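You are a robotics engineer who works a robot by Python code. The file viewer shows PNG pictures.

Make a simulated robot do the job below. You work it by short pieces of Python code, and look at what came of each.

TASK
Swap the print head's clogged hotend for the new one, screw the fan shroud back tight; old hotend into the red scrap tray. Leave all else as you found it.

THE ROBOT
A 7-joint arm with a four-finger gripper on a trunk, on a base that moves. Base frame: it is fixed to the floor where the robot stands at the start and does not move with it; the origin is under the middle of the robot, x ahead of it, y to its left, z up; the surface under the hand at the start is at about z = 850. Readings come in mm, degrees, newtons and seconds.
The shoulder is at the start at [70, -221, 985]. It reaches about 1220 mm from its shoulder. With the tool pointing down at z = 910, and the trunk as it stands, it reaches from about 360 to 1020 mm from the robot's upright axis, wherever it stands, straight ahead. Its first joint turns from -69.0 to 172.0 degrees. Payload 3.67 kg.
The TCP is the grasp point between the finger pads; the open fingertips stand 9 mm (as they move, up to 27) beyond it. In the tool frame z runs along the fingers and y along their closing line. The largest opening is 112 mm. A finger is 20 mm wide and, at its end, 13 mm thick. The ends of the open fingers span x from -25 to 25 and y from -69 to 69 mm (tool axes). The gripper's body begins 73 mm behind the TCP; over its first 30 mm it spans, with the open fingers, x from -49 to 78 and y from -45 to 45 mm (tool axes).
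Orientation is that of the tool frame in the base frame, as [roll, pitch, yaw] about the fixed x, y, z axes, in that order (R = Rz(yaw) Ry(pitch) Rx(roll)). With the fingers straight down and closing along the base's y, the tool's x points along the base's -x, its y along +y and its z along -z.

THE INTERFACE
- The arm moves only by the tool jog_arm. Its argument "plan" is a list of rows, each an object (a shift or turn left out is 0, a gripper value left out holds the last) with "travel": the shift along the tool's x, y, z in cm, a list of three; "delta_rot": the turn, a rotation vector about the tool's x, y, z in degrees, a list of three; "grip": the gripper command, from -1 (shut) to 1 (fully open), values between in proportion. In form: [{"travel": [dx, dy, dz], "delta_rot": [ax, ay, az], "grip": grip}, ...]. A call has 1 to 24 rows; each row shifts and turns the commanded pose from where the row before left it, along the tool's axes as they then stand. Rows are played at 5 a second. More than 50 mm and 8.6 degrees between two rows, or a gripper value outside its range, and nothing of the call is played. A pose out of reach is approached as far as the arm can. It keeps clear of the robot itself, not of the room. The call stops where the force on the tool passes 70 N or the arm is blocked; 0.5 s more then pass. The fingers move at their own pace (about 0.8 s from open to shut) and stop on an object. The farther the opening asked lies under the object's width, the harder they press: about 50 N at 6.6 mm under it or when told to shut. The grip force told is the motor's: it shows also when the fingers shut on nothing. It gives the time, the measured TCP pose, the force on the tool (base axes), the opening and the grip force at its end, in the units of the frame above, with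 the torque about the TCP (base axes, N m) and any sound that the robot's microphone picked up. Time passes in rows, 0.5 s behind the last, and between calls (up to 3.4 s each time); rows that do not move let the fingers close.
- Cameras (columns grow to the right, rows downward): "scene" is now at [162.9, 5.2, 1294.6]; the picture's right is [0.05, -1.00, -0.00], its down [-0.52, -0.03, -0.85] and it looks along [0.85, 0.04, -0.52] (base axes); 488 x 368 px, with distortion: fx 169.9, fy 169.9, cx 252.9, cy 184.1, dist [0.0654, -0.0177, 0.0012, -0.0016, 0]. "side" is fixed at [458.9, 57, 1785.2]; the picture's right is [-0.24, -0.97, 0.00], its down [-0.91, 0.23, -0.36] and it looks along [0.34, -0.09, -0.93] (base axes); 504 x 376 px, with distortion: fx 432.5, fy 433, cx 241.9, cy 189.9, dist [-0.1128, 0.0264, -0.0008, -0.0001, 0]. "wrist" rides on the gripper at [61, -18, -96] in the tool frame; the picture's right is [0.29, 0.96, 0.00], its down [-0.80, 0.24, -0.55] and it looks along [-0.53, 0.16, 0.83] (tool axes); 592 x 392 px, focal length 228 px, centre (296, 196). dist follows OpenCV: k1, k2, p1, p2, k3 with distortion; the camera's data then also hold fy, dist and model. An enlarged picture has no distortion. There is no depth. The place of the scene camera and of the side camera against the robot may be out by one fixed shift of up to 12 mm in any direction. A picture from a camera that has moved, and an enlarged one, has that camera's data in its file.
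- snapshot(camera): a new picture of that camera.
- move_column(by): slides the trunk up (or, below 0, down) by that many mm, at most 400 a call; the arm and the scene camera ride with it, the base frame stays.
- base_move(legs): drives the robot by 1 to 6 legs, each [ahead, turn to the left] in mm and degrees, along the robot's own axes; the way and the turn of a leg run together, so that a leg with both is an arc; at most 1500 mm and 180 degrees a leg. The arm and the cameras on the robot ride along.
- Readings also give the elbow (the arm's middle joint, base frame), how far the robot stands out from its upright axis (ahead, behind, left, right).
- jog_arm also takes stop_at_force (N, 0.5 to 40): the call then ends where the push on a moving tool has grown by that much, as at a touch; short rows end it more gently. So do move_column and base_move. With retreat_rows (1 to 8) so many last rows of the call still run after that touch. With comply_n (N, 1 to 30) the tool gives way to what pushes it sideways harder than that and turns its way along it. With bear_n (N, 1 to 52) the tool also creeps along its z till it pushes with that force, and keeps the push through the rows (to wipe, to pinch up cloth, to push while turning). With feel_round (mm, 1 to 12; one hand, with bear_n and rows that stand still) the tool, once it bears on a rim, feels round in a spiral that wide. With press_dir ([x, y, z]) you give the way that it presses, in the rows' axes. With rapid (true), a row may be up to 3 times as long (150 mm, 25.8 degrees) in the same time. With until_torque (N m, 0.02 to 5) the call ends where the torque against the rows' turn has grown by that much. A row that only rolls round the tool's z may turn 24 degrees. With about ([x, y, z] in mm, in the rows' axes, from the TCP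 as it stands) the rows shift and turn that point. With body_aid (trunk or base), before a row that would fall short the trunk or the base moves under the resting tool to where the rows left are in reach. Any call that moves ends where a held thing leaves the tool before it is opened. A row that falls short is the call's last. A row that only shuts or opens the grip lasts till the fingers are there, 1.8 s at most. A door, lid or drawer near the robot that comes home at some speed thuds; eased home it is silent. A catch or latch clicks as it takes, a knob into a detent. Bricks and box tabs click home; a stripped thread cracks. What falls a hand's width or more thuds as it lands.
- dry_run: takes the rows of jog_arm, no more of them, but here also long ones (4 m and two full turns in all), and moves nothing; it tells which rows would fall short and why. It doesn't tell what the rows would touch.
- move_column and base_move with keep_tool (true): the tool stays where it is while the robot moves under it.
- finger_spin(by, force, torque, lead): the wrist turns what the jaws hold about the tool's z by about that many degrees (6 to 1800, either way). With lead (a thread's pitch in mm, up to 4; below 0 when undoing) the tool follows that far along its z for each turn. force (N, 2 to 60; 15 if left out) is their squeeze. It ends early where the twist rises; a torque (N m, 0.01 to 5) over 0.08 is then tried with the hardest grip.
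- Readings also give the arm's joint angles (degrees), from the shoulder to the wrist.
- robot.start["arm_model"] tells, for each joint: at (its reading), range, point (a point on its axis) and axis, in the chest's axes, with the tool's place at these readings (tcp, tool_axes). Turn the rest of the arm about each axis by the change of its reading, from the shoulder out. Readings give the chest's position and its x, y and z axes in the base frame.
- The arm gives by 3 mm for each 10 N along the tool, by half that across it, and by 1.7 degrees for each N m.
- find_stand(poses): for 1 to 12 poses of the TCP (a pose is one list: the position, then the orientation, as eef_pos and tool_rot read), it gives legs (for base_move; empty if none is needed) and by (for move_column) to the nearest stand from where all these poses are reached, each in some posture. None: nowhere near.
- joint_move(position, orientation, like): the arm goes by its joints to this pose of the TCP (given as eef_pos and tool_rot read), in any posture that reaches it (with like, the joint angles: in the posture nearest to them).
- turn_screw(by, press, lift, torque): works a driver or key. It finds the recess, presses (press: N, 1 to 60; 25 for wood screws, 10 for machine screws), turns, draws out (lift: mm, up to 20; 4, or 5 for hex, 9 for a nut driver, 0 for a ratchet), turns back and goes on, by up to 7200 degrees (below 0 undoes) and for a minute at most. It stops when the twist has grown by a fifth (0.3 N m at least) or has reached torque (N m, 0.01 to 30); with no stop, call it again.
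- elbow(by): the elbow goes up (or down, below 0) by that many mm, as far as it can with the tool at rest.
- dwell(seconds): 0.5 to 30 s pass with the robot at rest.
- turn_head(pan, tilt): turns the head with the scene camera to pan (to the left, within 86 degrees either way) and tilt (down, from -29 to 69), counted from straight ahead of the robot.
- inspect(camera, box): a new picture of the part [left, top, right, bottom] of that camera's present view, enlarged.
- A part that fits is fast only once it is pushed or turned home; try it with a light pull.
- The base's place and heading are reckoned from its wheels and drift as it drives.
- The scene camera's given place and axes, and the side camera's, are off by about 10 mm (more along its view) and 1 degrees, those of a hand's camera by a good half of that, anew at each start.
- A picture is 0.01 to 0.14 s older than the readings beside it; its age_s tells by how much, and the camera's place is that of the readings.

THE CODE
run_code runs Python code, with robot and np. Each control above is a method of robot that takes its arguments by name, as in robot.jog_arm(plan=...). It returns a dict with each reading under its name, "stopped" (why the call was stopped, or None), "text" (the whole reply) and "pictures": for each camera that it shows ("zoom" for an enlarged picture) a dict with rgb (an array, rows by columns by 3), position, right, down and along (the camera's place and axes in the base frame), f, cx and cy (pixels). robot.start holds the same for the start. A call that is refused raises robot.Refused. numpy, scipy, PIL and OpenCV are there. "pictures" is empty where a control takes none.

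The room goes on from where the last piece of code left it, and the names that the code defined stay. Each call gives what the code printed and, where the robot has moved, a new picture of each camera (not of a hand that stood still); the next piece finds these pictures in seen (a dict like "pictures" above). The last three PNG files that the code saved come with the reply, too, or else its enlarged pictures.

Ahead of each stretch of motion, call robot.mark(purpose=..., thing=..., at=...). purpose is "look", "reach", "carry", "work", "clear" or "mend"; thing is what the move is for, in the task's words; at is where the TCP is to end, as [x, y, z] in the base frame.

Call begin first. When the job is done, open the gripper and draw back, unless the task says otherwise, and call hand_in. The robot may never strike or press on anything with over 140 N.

Request:
begin()

```text
The code runs in /workdir/runs/start0.
t: 0.0
eef_pos: [489.7, 224.5, 1099.1]
tool_rot: [-179.9, -0.1, -179.9]
force: [0.0, 0.1, -0.4]
torque: [0.02, 0.03, -0.01]
opening: 112.0
gripper_force: 0.1
joint angles: [125.6, 7.8, 93.3, 100.2, 126.1, 91.2, -86.1]
elbow: [490.4, -255.9, 1289.6]
trunk travel left (down, up): [-433.0, 407.0]
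robot x, y, heading: [2.3, -2.3, 0.3]
stands out: [585.0, 280.0, 303.0, 320.0]
chest position: [0.4, -0.1, 986.2]
chest axes: [[1.0, 0.0, -0.0002], [0.0, 1.0, 0.0001], [0.0002, -0.0001, 1.0]]
head pan, tilt: [2.8, 31.7]
at 0 s; pictures: scene, wrist, side
```

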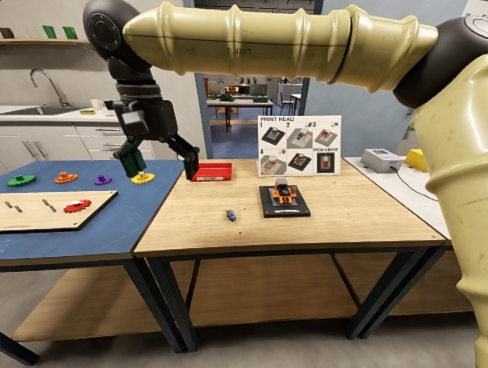

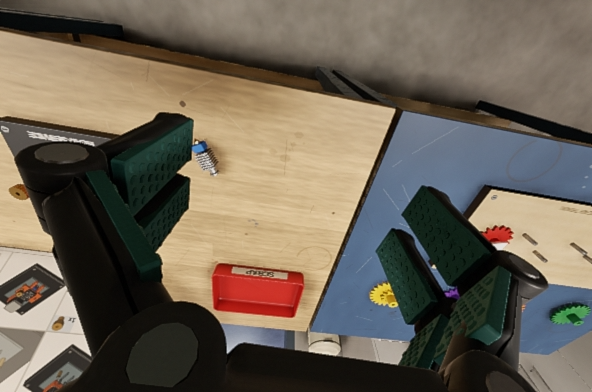

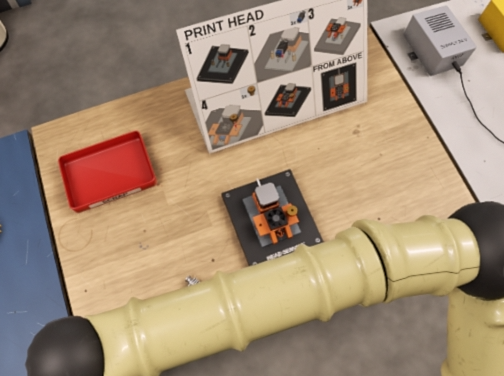

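```python
from PIL import Image
def save(p,name):
    Image.fromarray(np.asarray(p['rgb']).astype(np.uint8)).save(name)
def z(cam,box,name=None):
    r=robot.inspect(camera=cam,box=box)
    p=r['pictures']['zoom']
    if name: save(p,name)
    return p
a=z('side',[170,0,380,160],'a.png')
b=z('scene',[252,110,348,182],'b.png')
c=z('side',[215,160,335,270],'c.png')
print({k:(v if k!='rgb' else v.shape) for k,v in a.items()})
print(robot.start.keys())
print(robot.start['arm_model'])
```

```text
{'position': array([ 458.9,   57. , 1785.2]), 'right': array([-0.2447, -0.9696,  0.    ]), 'down': array([-0.9062,  0.2287, -0.3557]), 'along': array([ 0.3449, -0.087 , -0.9346]), 'f': 981.2, 'cx': 173.6, 'cy': 444.2, 'age_s': 0.093, 'rgb': (376, 504, 3)}
dict_keys(['stopped', 'text', 't', 'eef_pos', 'tool_rot', 'force', 'torque', 'opening', 'gripper_force', 'joint angles', 'elbow', 'trunk travel left (down, up)', 'robot x, y, heading', 'stands out', 'chest position', 'chest axes', 'head pan, tilt', 'pictures', 'arm_model'])
{'at': [125.6, 7.79, 93.25, 100.22, 126.14, 91.18, -86.15], 'range': [[-66.0, 170.0], [-23.0, 147.0], [-147.0, 147.0], [2.0, 144.0], [-164.0, 164.0], [-115.0, 115.0], [-172.0, 172.0]], 'point': [[69.8, -136.0, 0.1], [69.8, -221.3, 0.1], [195.5, -242.5, 90.1], [491.5, -255.6, 304.7], [510.7, -100.9, 329.4], [488.8, 224.7, 336.0], [488.8, 224.7, 281.0]], 'axis': [[0.0, -1.0, 0.0001], [0.5822, -0.0001, -0.813], [0.8055, -0.1355, 0.5769], [-0.5875, -0.0561, 0.8073], [-0.0671, 0.9975, 0.0204], [-0.9977, -0.0671, -0.0003], [0.0003, -0.0001, -1.0]], 'slides': [False, False, False, False, False, False, False], 'tcp': [488.9, 224.7, 114.5], 'tool_axes': [[-1.0, 0.0001, -0.0003], [0.0001, 1.0, -0.0001], [0.0003, -0.0001, -1.0]]}
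at 0 s; pictures: a.png, b.png, c.png
```

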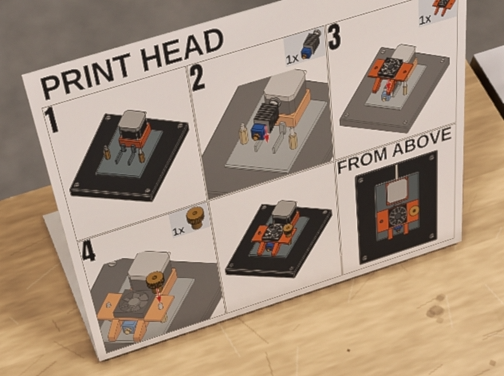

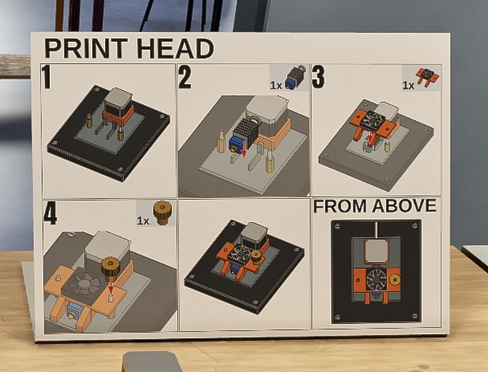

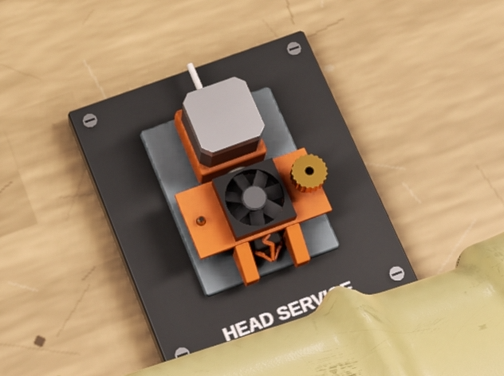

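```python
def big(cam,box,name,s=2):
    p=z(cam,box)
    im=Image.fromarray(np.asarray(p['rgb']).astype(np.uint8))
    im.resize((im.width*s,im.height*s),Image.LANCZOS).save(name)
    return p
big('scene',[258,120,318,152],'a.png')
big('scene',[258,146,318,178],'b.png')
big('scene',[300,118,345,178],'c.png');
```

```text
at 0 s; pictures: a.png, b.png, c.png
```

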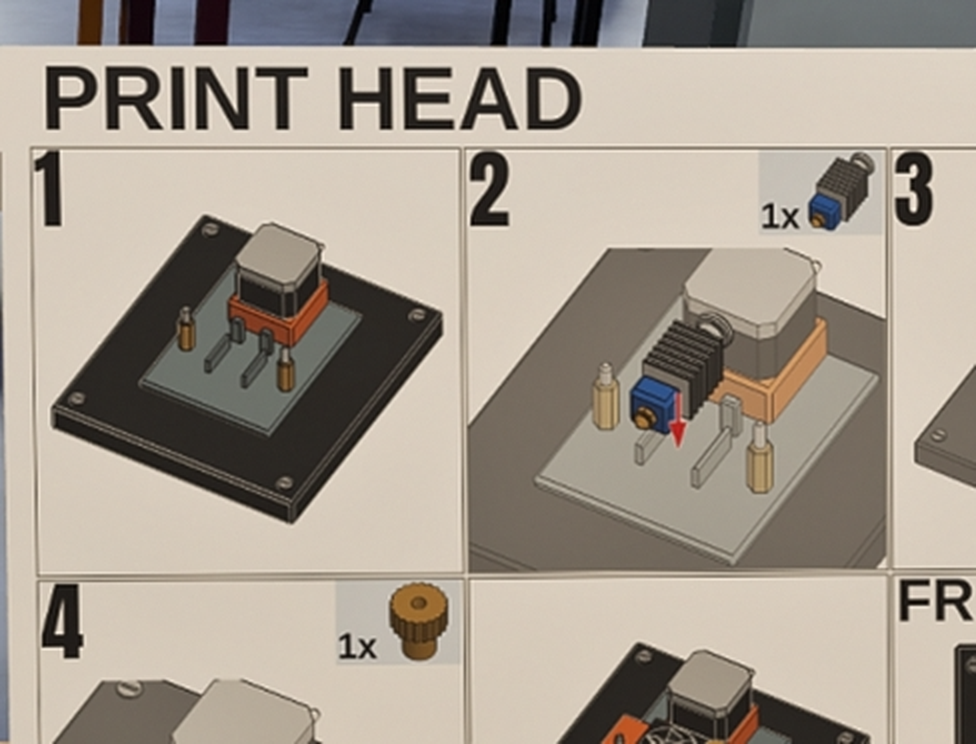

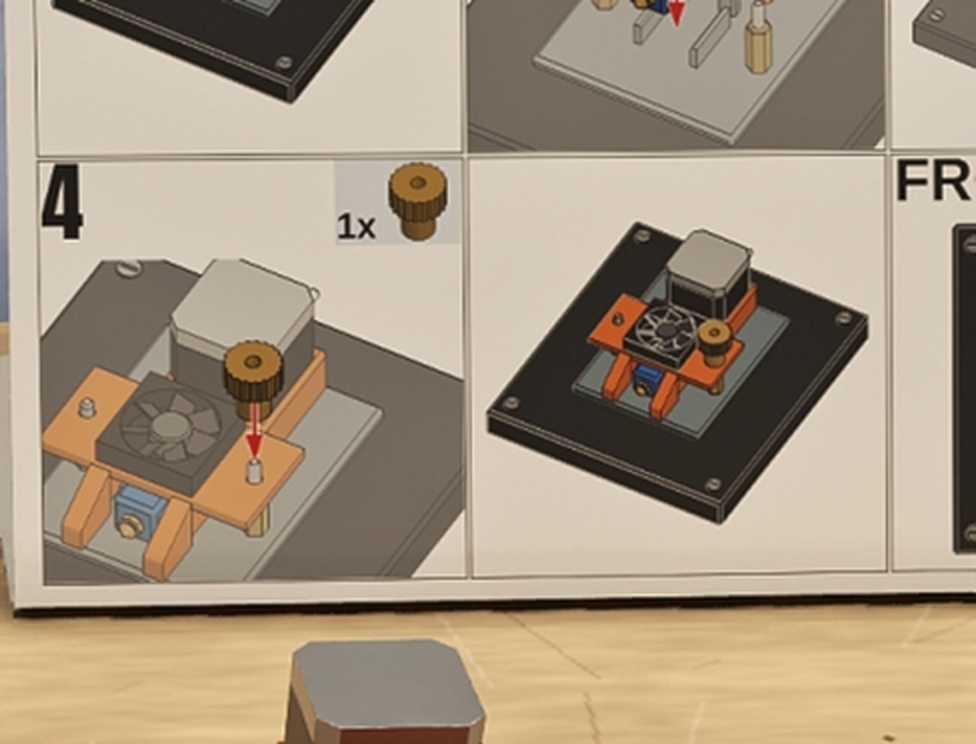

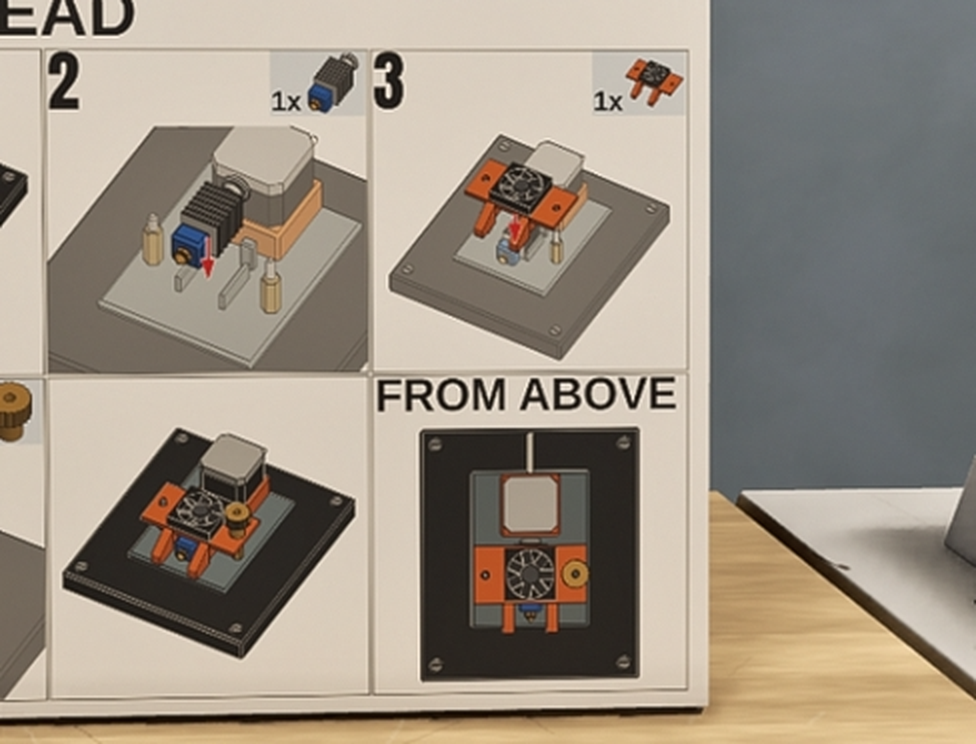

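```python
big('side',[182,35,262,95],'a.png')
big('side',[245,10,325,82],'b.png')
big('side',[195,85,275,150],'c.png');
```

```text
at 0 s; pictures: a.png, b.png, c.png
```

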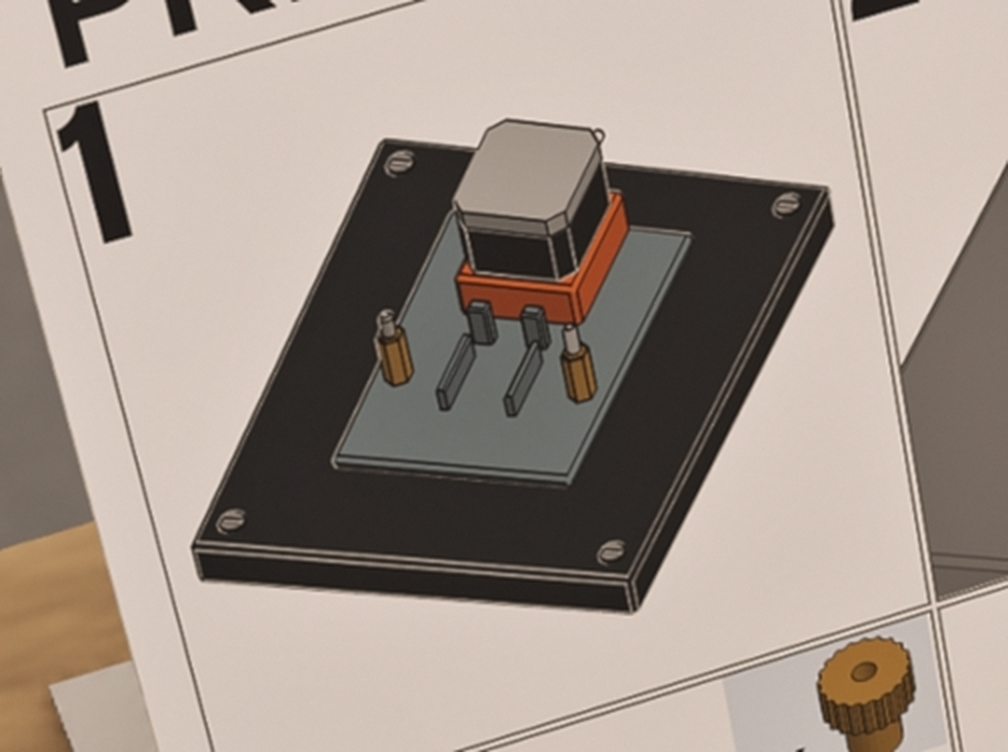

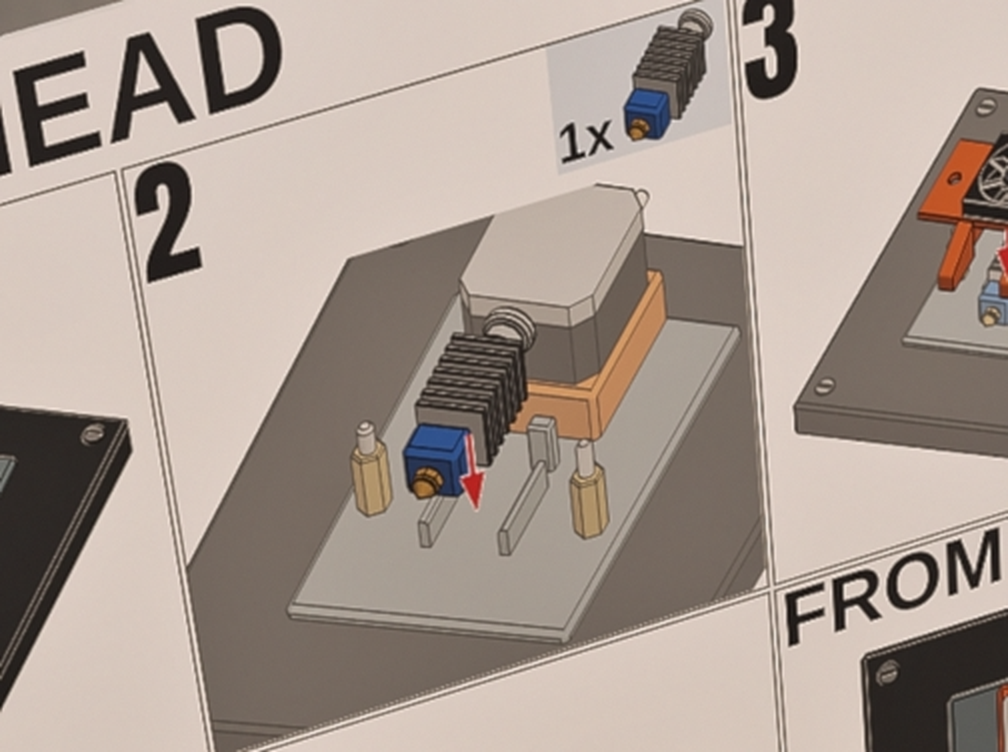

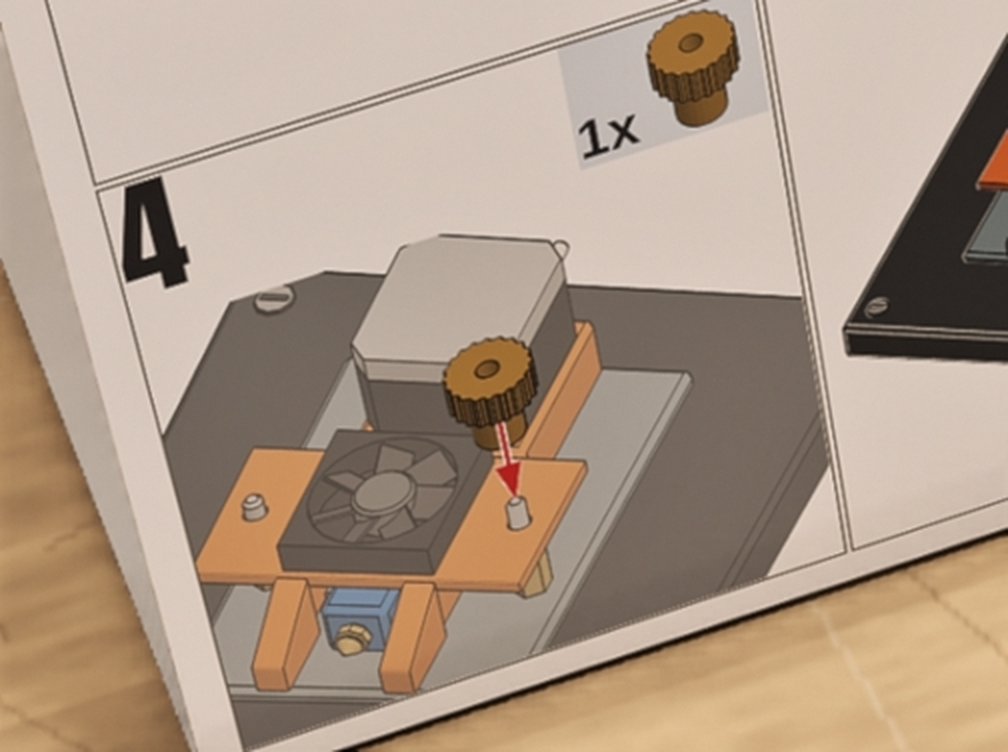

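```python
S_head=big('scene',[255,172,317,222],'a.png')
S_hot=big('scene',[212,202,250,230],'b.png')
W_hot=big('wrist',[165,128,250,186],'c.png');
```

```text
at 0 s; pictures: a.png, b.png, c.png
```

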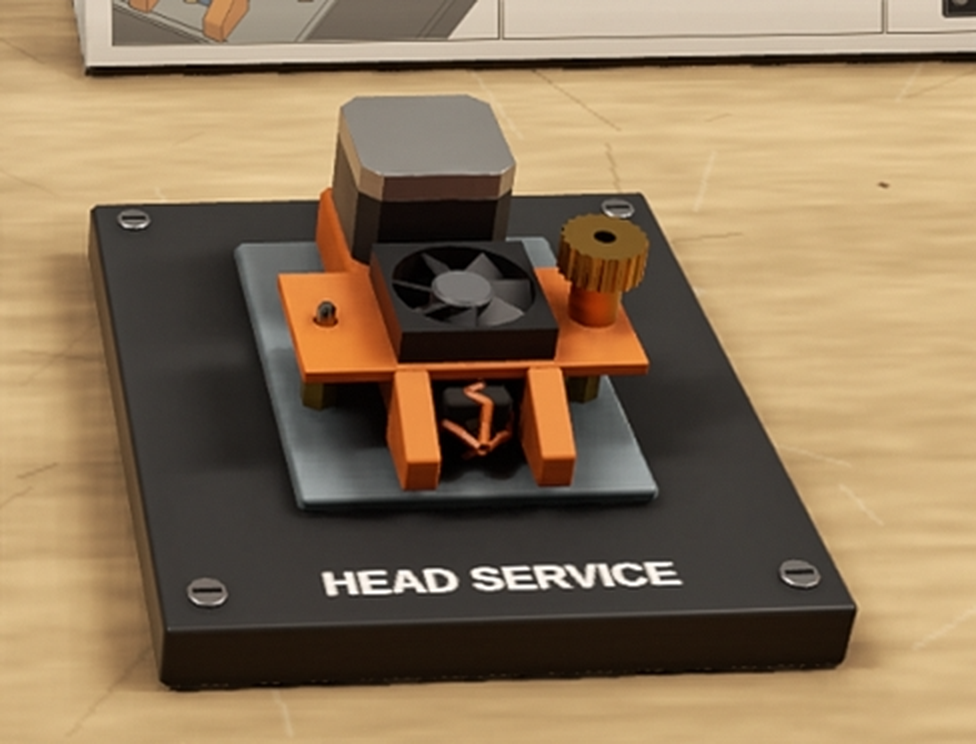

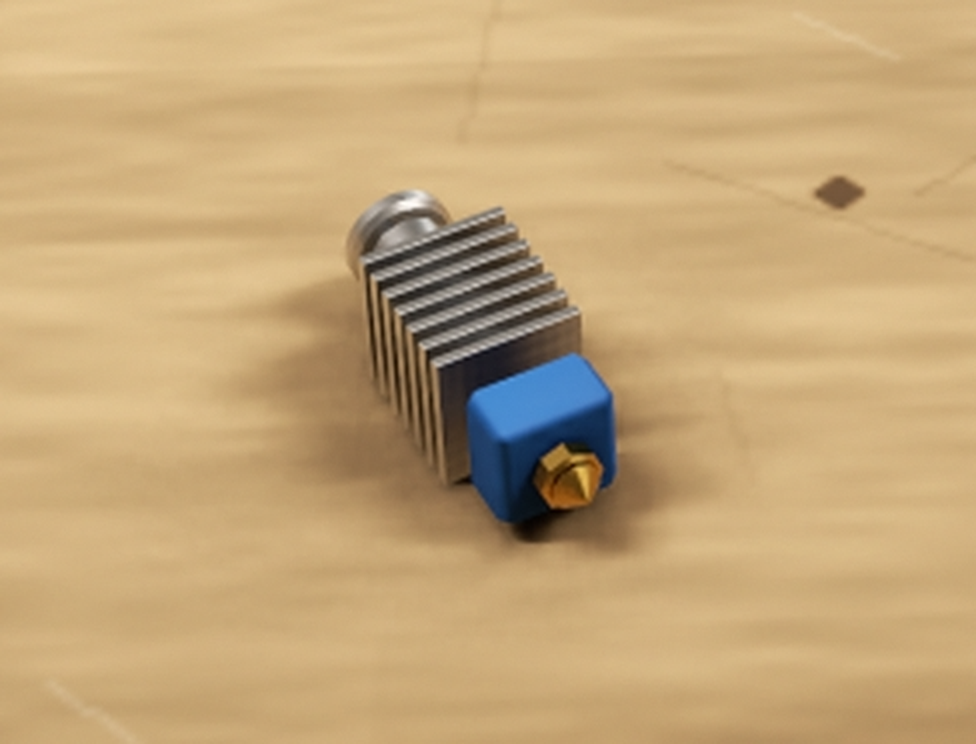

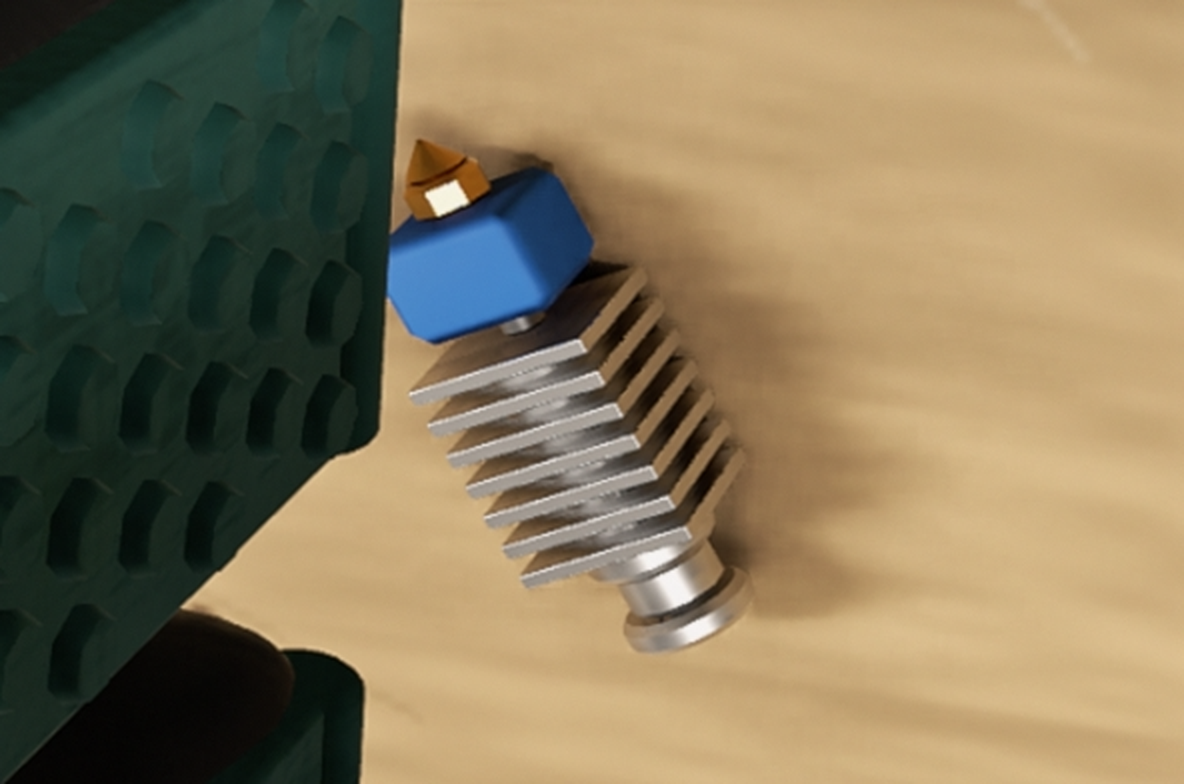

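```python
D_head=big('side',[232,176,316,252],'a.png')
D_all=big('side',[30,100,340,330],'b.png')
W0=big('wrist',[0,0,592,392],'c.png')
for p in (D_head,S_head,S_hot,W_hot,W0): print({k:(v if k!='rgb' else v.shape) for k,v in p.items()})
for c in robot.start['pictures']: print(c,{k:(v if k!='rgb' else v.shape) for k,v in robot.start['pictures'][c].items()})
```

```text
{'position': array([ 458.9,   57. , 1785.2]), 'right': array([-0.2447, -0.9696,  0.    ]), 'down': array([-0.9062,  0.2287, -0.3557]), 'along': array([ 0.3449, -0.087 , -0.9346]), 'f': 2134.3, 'cx': 92.2, 'cy': 68.5, 'age_s': 0.093, 'rgb': (376, 504, 3)}
{'position': array([ 162.9,    5.2, 1294.6]), 'right': array([ 4.810e-02, -9.988e-01, -1.000e-04]), 'down': array([-0.5243, -0.0251, -0.8512]), 'along': array([ 0.8502,  0.0411, -0.5249]), 'f': 1267.9, 'cx': -1.4, 'cy': 90.4, 'age_s': 0.097, 'rgb': (372, 488, 3)}
{'position': array([ 162.9,    5.2, 1294.6]), 'right': array([ 4.810e-02, -9.988e-01, -1.000e-04]), 'down': array([-0.5243, -0.0251, -0.8512]), 'along': array([ 0.8502,  0.0411, -0.5249]), 'f': 2195.1, 'cx': 525.3, 'cy': -223.5, 'age_s': 0.097, 'rgb': (372, 488, 3)}
{'position': array([ 428.9,  206.1, 1195.2]), 'right': array([-0.2889,  0.9573,  0.0012]), 'down': array([0.7978, 0.2401, 0.5532]), 'along': array([ 0.5293,  0.1607, -0.8331]), 'f': 1543.0, 'cx': 894.1, 'cy': 459.6, 'age_s': 0.082, 'rgb': (392, 592, 3)}
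{'position': array([ 428.9,  206.1, 1195.2]), 'right': array([-0.2889,  0.9573,  0.0012]), 'down': array([0.7978, 0.2401, 0.5532]), 'along': array([ 0.5293,  0.1607, -0.8331]), 'f': 228.3, 'cx': 296.0, 'cy': 196.0, 'age_s': 0.082, 'rgb': (392, 592, 3)}
scene {'position': array([ 162.9,    5.2, 1294.6]), 'right': array([ 4.810e-02, -9.988e-01, -1.000e-04]), 'down': array([-0.5243, -0.0251, -0.8512]), 'along': array([ 0.8502,  0.0411, -0.5249]), 'f': 169.9, 'cx': 252.9, 'cy': 184.1, 'fy': 169.9, 'dist': array([ 0.0654, -0.0177,  0.0012, -0.0016,  0.    ]), 'model': 'radial', 'age_s': 0.097, 'rgb': (368, 488, 3)}
wrist {'position': array([ 428.9,  206.1, 1195.2]), 'right': array([-0.2889,  0.9573,  0.0012]), 'down': array([0.7978, 0.2401, 0.5532]), 'along': array([ 0.5293,  0.1607, -0.8331]), 'f': 228.3, 'cx': 296.0, 'cy': 196.0, 'age_s': 0.082, 'rgb': (392, 592, 3)}
side {'position': array([ 458.9,   57. , 1785.2]), 'right': array([-0.2447, -0.9696,  0.    ]), 'down': array([-0.9062,  0.2287, -0.3557]), 'along': array([ 0.3449, -0.087 , -0.9346]), 'f': 432.5, 'cx': 241.9, 'cy': 189.9, 'fy': 433.0, 'dist': array([-1.128e-01,  2.640e-02, -8.000e-04, -1.000e-04,  0.000e+00]), 'model': 'radial', 'age_s': 0.093, 'rgb': (376, 504, 3)}
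at 0 s; pictures: a.png, b.png, c.png
```

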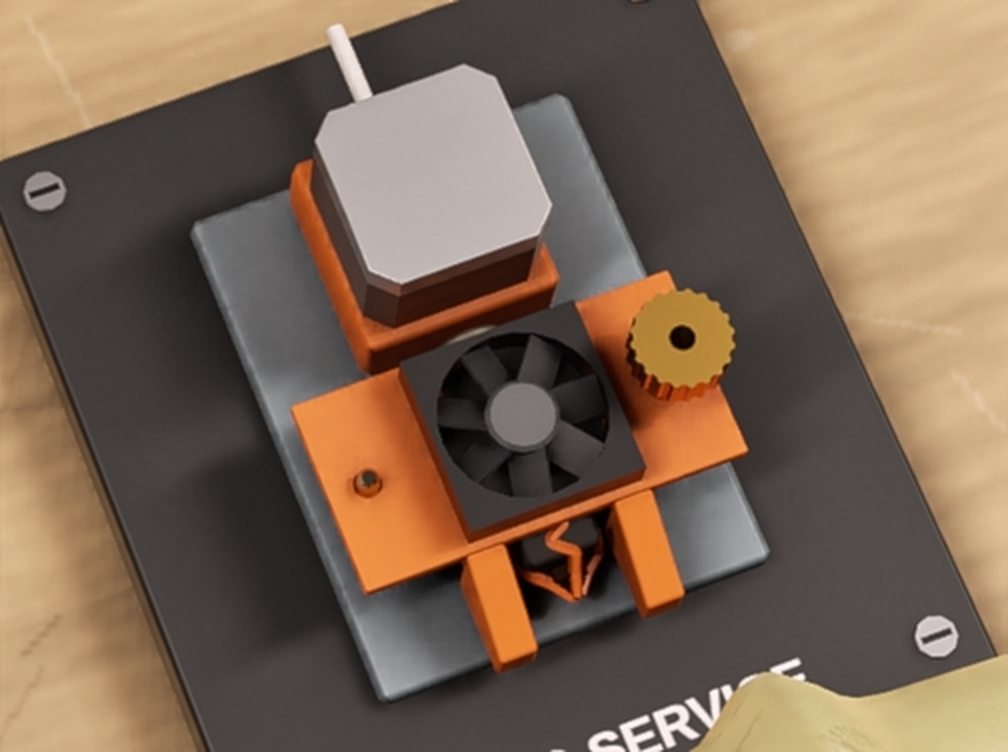

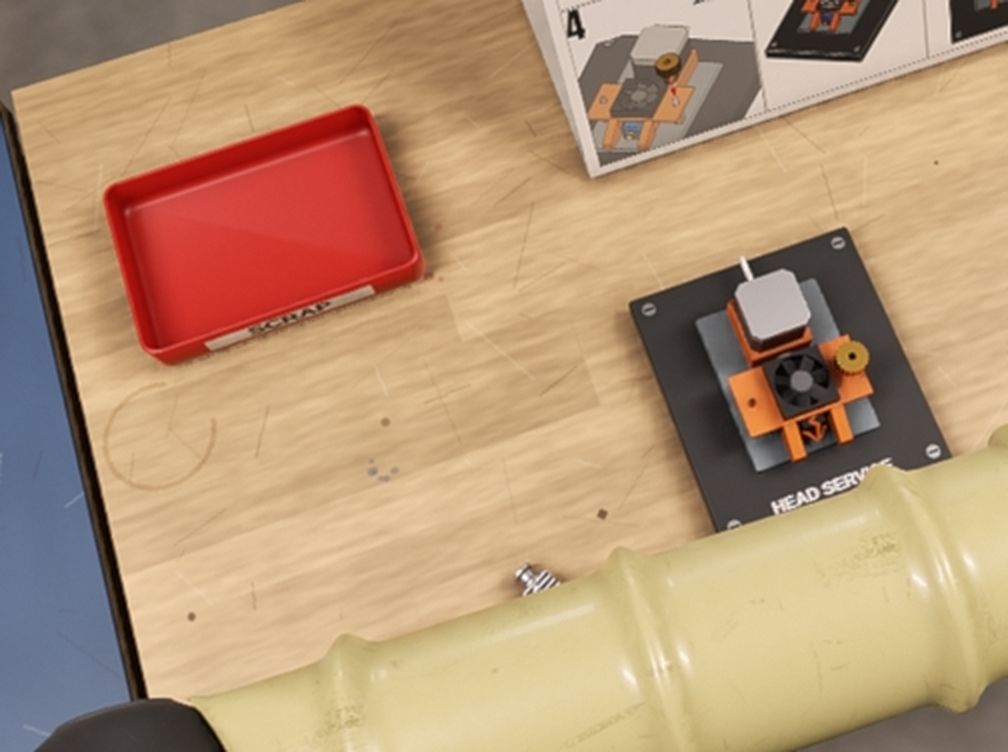

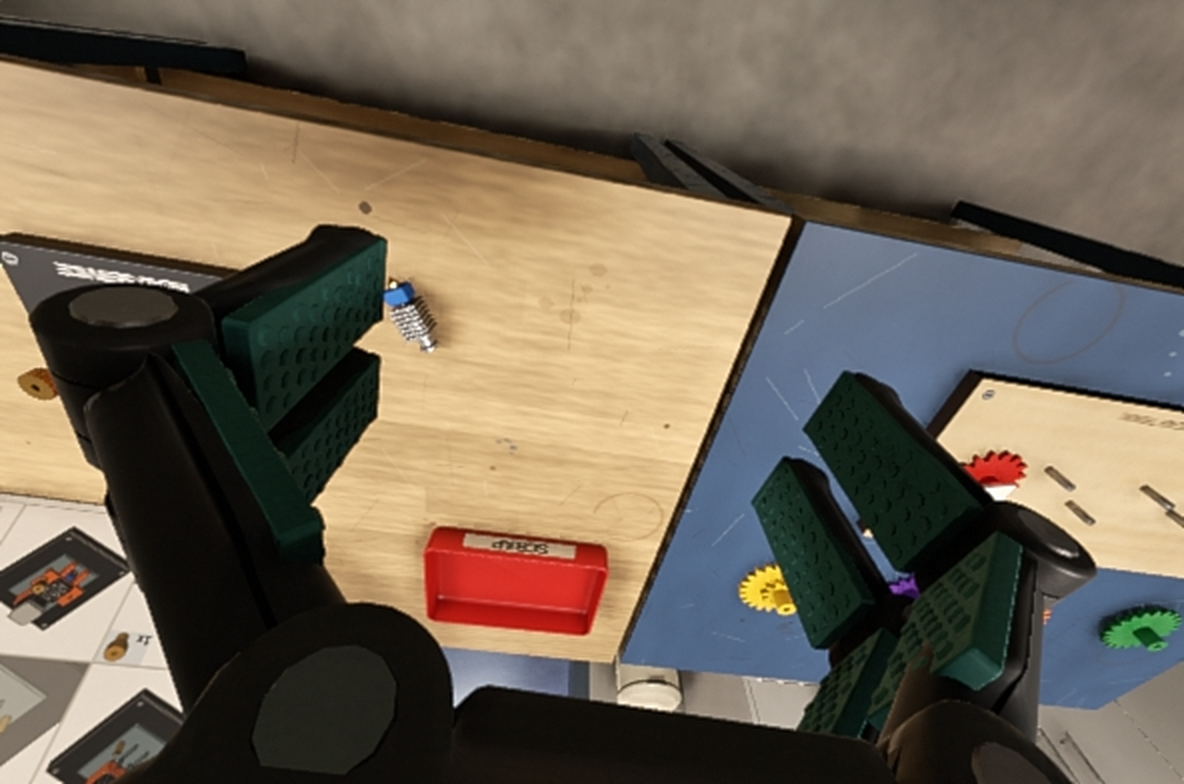

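```python
from scipy.spatial.transform import Rotation as Rot
np.set_printoptions(precision=2,suppress=True)
def ray(p,uv,s=2):
    u=(uv[0]+0.5)/s-0.5; v=(uv[1]+0.5)/s-0.5
    u=uv[0]/s; v=uv[1]/s
    d=p['along']+p['right']*(u-p['cx'])/p['f']+p['down']*(v-p['cy'])/p['f']
    return np.array(p['position'],float),d/np.linalg.norm(d)
def atz(p,uv,zz,s=2):
    o,d=ray(p,uv,s); return o+d*(zz-o[2])/d[2]
def tri(*obs):
    A=np.zeros((3,3));b=np.zeros(3);rs=[]
    for ob in obs:
        o,d=ray(*ob); M=np.eye(3)-np.outer(d,d);A+=M;b+=M@o;rs.append((o,M))
    X=np.linalg.solve(A,b)
    return X,np.array([np.linalg.norm(M@(X-o)) for o,M in rs])
def proj(p,X,s=2):
    d=np.array(X,float)-p['position'];w=d@p['along']
    return np.array([(d@p['right'])/w*p['f']+p['cx'],(d@p['down'])/w*p['f']+p['cy']])*s
pairs={'nut':((604,237),(682,338)),'fanhub':((461,287),(522,414)),'pin':((326,306),(367,479)),
'shFL':((301,374),(364,592)),'shFR':((648,367),(747,450)),'shBL':((278,274),(292,408)),
'fanFL':((401,334),(472,529)),'fanFR':((558,329),(645,466)),'fanBL':((371,244),(399,366)),'fanBR':((522,240),(573,301)),
'scrBL':((133,217),(44,190)),'scrFR':((799,572),(936,636)),'plFL':((301,499),(383,695)),'plFR':((657,488),(768,550))}
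for k,(a,b) in pairs.items():
    print(k,*tri((S_head,a),(D_head,b)))
print('hot',tri((S_hot,(437,365)),(W_hot,(583,345))),tri((S_hot,(579,309)),(W_hot,(411,397))),tri((S_hot,(362,260)),(W_hot,(690,538))),tri((S_hot,(501,207)),(W_hot,(525,588))))
print('spot',tri((S_hot,(839,191)),(D_all,(602,514))))
print('spot2',tri((W0,(667,426)),(D_all,(191,616))),tri((W0,(493,467)),(D_all,(385,422))))
print('tray',[atz(D_all,u,875) for u in [(105,188),(368,103),(421,262),(155,355)]])
```

```text
nut [ 698.24 -114.3   951.73] [5.43 5.43]
fanhub [694.6  -80.05 938.1 ] [5.35 5.35]
pin [690.2  -46.05 934.21] [5.68 5.68]
shFL [668.49 -39.39 928.77] [5.29 5.29]
shFR [ 678.38 -125.26  926.78] [5.26 5.26]
shBL [710.13 -35.25 930.18] [5.65 5.65]
fanFL [673.5  -63.35 938.  ] [5.29 5.29]
fanFR [ 677.48 -101.69  938.02] [5.41 5.41]
fanBL [710.5  -58.27 939.9 ] [5.79 5.79]
fanBR [715.32 -97.31 939.22] [5.74 5.74]
scrBL [780.74   1.84 901.56] [5.97 5.97]
scrFR [ 636.1  -157.77  898.58] [4.92 4.92]
plFL [652.27 -40.18 902.94] [5.24 5.24]
plFR [ 662.37 -128.2   901.8 ] [5.16 5.16]
hot (array([598.58, 114.68, 887.4 ]), array([8.67, 8.67])) (array([610.8 ,  97.03, 886.78]), array([8.82, 8.82])) (array([618.22, 128.3 , 888.25]), array([8.66, 8.66])) (array([630.93, 110.81, 887.23]), array([8.84, 8.84]))
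spot (array([654.36,  65.39, 880.91]), array([5.64, 5.64]))
spot2 (array([659.02, 350.87, 858.5 ]), array([1.86, 1.86])) (array([759.8 , 203.94, 856.  ]), array([1.31, 1.31]))
tray [array([980.76, 372.64, 875.  ]), array([1003.43,  173.2 ,  875.  ]), array([865.66, 157.14, 875.  ]), array([841.77, 350.92, 875.  ])]
at 0 s; pictures: none, as the robot has not moved
```

```python
pairs2={'mFL':((384,176),(400,283)),'mFR':((502,174),(540,233)),'mR1':((517,163),(552,205)),'mL1':((359,166),(368,268)),'mBL':((354,97),(329,113)),'mBR':((468,95),(464,65))}
for k,(a,b) in pairs2.items():
    print(k,*tri((S_head,a),(D_head,b)))
S_nut=big('scene',[280,180,304,200],'a.png')
big('scene',[316,152,336,174],'b.png')
big('side',[315,62,362,112],'c.png');
```

```text
mFL [724.14 -61.66 952.03] [5.84 5.84]
mFR [727.64 -92.54 951.42] [5.63 5.63]
mR1 [732.84 -96.8  951.7 ] [5.84 5.84]
mL1 [729.   -55.87 951.94] [5.59 5.59]
mBL [763.91 -56.89 952.62] [5.71 5.71]
mBR [767.45 -87.64 952.05] [6.08 6.08]
at 0 s; pictures: a.png, b.png, c.png
```

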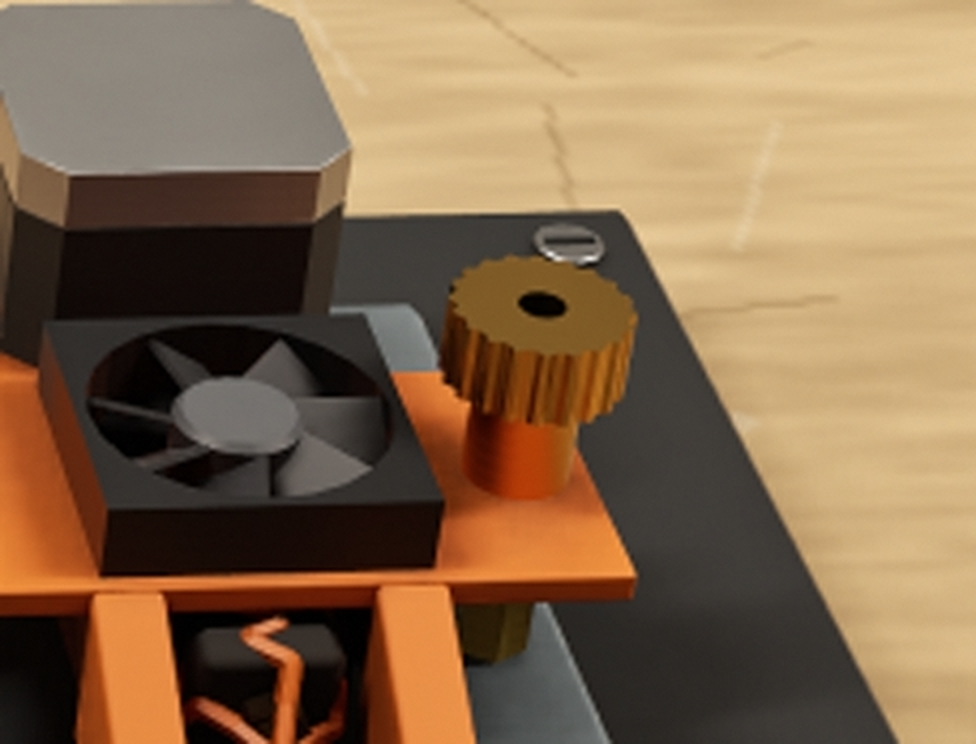

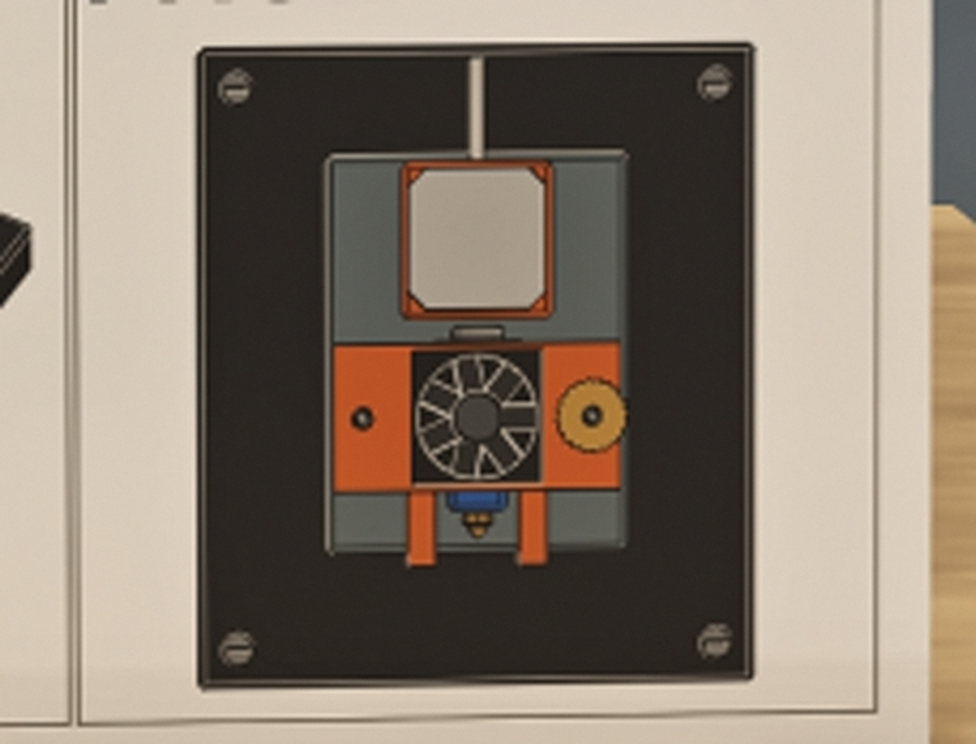

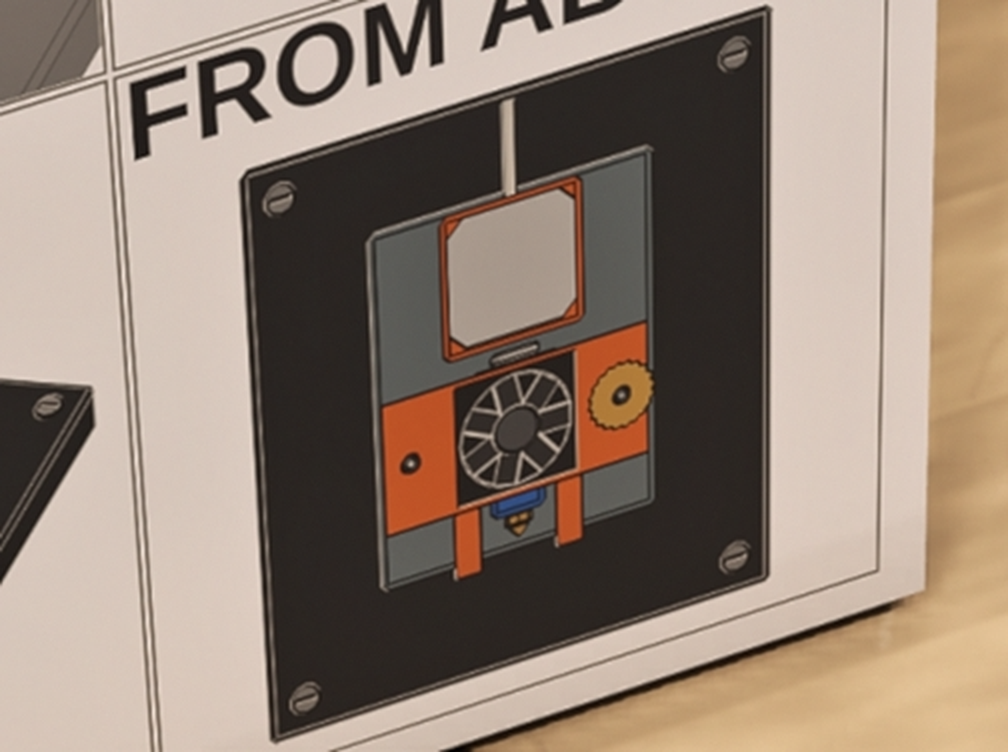

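```python
F_L0=big('wrist',[80,105,230,275],'a.png')
F_R0=big('wrist',[360,175,520,335],'b.png')
W_t0=big('wrist',[150,60,400,260],'c.png')
R0=robot.start
print(R0['eef_pos'],R0['tool_rot'])
```

```text
[489.7, 224.5, 1099.1] [-179.9, -0.1, -179.9]
at 0 s; pictures: a.png, b.png, c.png
```

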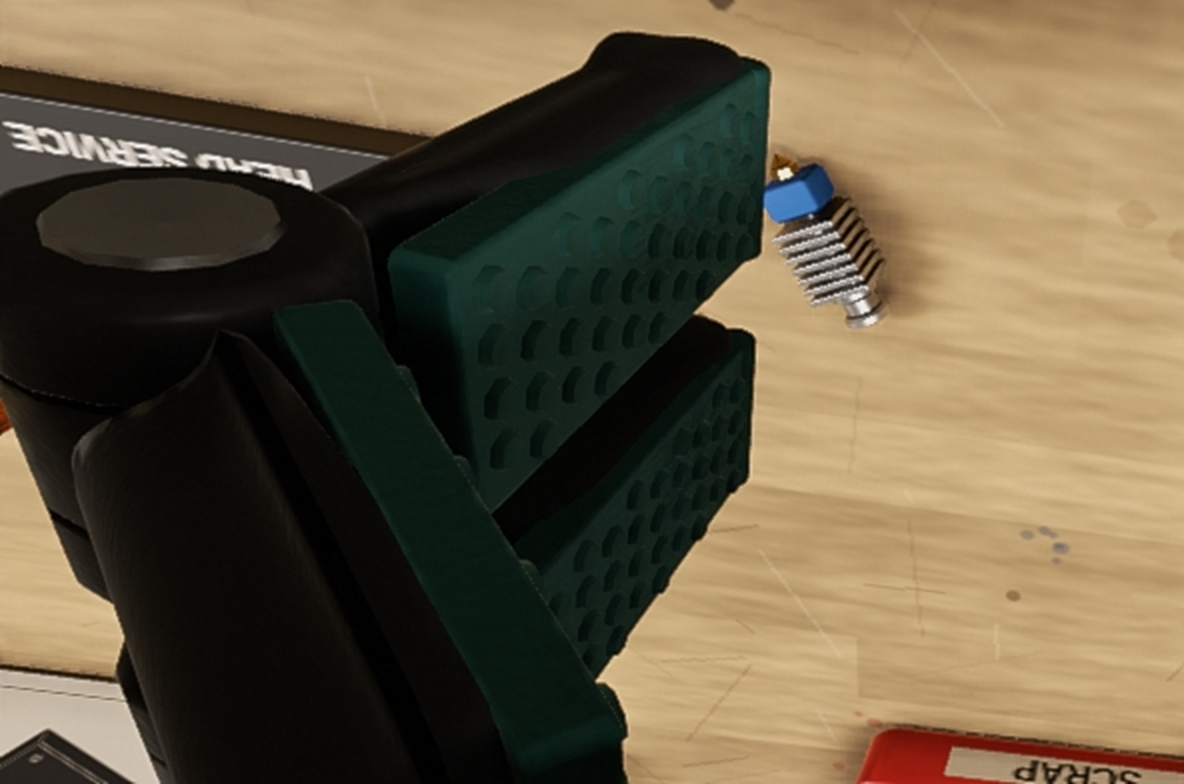

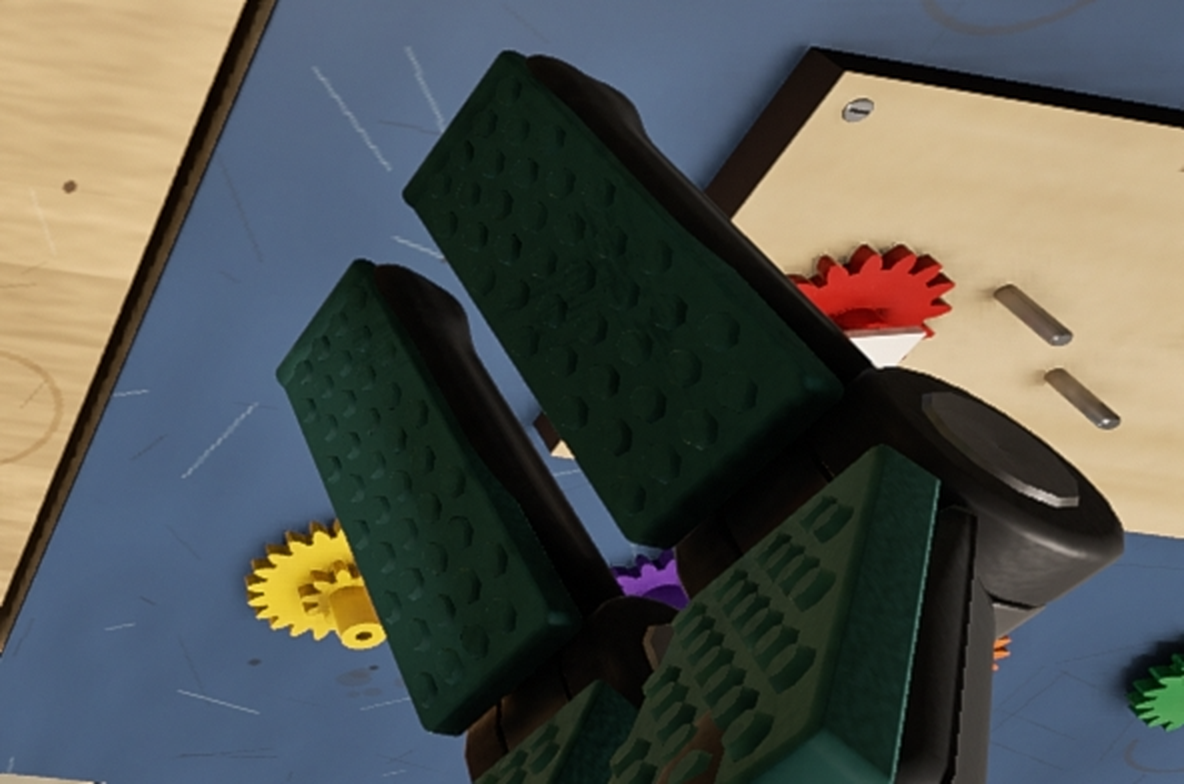

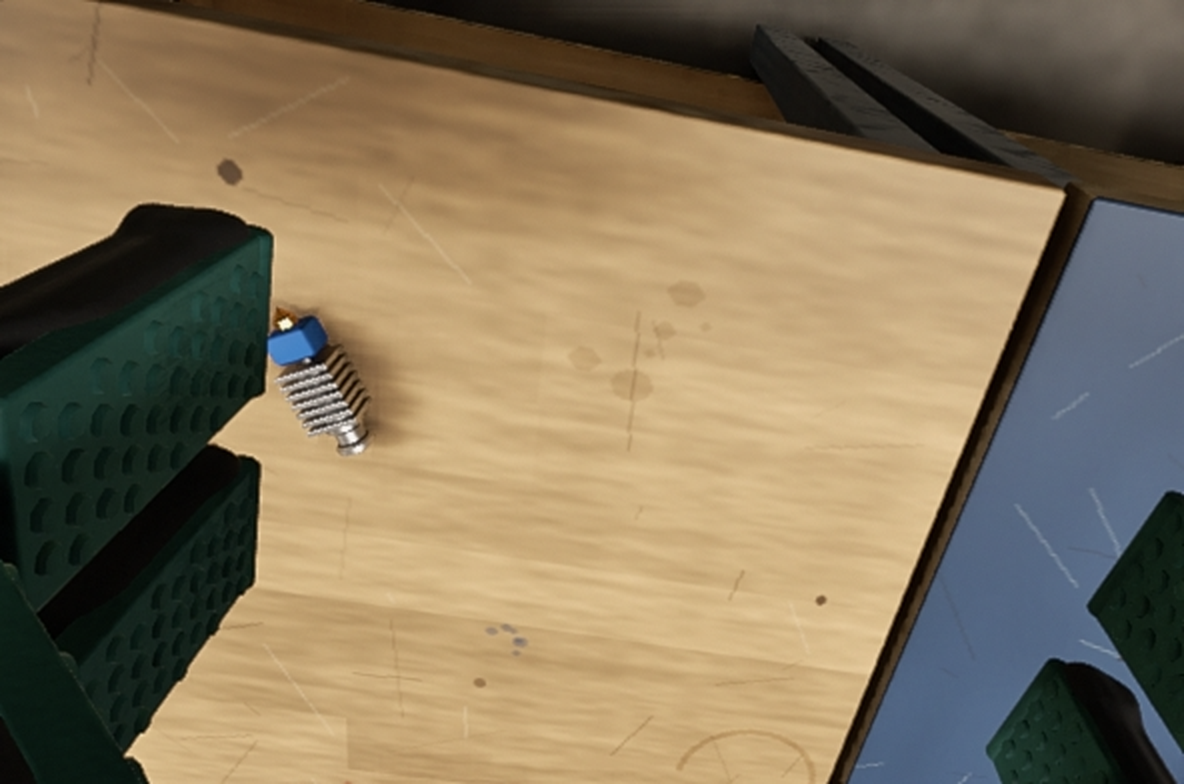

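```python
def pose(r): return np.array(r['eef_pos'],float),Rot.from_euler('xyz',r['tool_rot'],degrees=True).as_matrix()
P0,M0=pose(R0)
def camM(p): return np.c_[p['right'],p['down'],p['along']]
print('cam in tool',M0.T@(W0['position']-P0)); print(np.round(M0.T@camM(W0),4).tolist())
def toolray(p,uv,P,M):
    o,d=ray(p,uv); return M.T@(o-P),M.T@d
tipsL=[(770,66),(760,257),(755,337),(748,476)]
tipsR=[(503,50),(402,195),(355,260),(276,377)]
for p,ts,y in((F_L0,tipsL,-56),(F_R0,tipsR,56)):
    for uv in ts:
        o,d=toolray(p,uv,P0,M0); print(o+d*(y-o[1])/d[1],o+d*(9-o[2])/d[2])
def Rdown(yaw):  # yaw of the hand's forward direction (-tool x) from base x
    return Rot.from_euler('z',yaw,degrees=True).as_matrix()@np.diag([-1.,1,-1])
def g(op): return float(np.clip(op/56-1,-1,1))
def rows(P,M,way,step=40,astep=7):
    out=[]
    for w in way:
        Q,N=np.array(w[0],float),w[1]
        gr=w[2] if len(w)>2 else None
        st=w[3] if len(w)>3 else step
        rv=Rot.from_matrix(M.T@N).as_rotvec()
        n=max(1,int(np.ceil(np.linalg.norm(Q-P)/st)),int(np.ceil(np.degrees(np.linalg.norm(rv))/astep)))
        dP=(Q-P)/n
        for i in range(n):
            r={'travel':(M.T@dP/10).tolist(),'delta_rot':np.degrees(rv/n).tolist()}
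            if gr is not None: r['grip']=gr
            out.append(r); M=M@Rot.from_rotvec(rv/n).as_matrix()
        P=Q
    return out
print(robot.dry_run(plan=rows(P0,M0,[([690,-110,1040],Rdown(6.5)),([695,-110,950],Rdown(6.5)),([695,-110,950],Rdown(90)),([695,-110,950],Rdown(6.5)),([695,-110,950],Rdown(-80))],step=200,astep=30))['text'])
```

```text
cam in tool [ 61.   -18.46 -95.96]
[[0.2872, -0.7973, -0.531], [0.9578, 0.2377, 0.1612], [-0.0024, -0.555, 0.8319]]
[ 18.73 -56.    13.93] [ 20.63 -54.32   9.  ]
[ -3.46 -56.    13.81] [ -0.63 -54.36   9.  ]
[-14.09 -56.    13.48] [-11.02 -54.46   9.  ]
[-35.5  -56.    13.43] [-31.59 -54.48   9.  ]
[24.2  56.   -1.86] [19.95 64.59  9.  ]
[ 5.44 56.   -2.03] [-1.08 64.74  9.  ]
[-4.32 56.   -1.88] [-11.88  64.61   9.  ]
[-23.33  56.    -2.39] [-33.6   65.07   9.  ]
would fall short: row 6, 7 (row 6: joint 6, 7 at its end (1 is at the shoulder); short by 0.0 mm and 28.0 degrees; another posture of the arm reaches the last pose; with body_aid the robot looks for a place from which the rows are in reach)
at 0 s; pictures: scene, wrist, side
```

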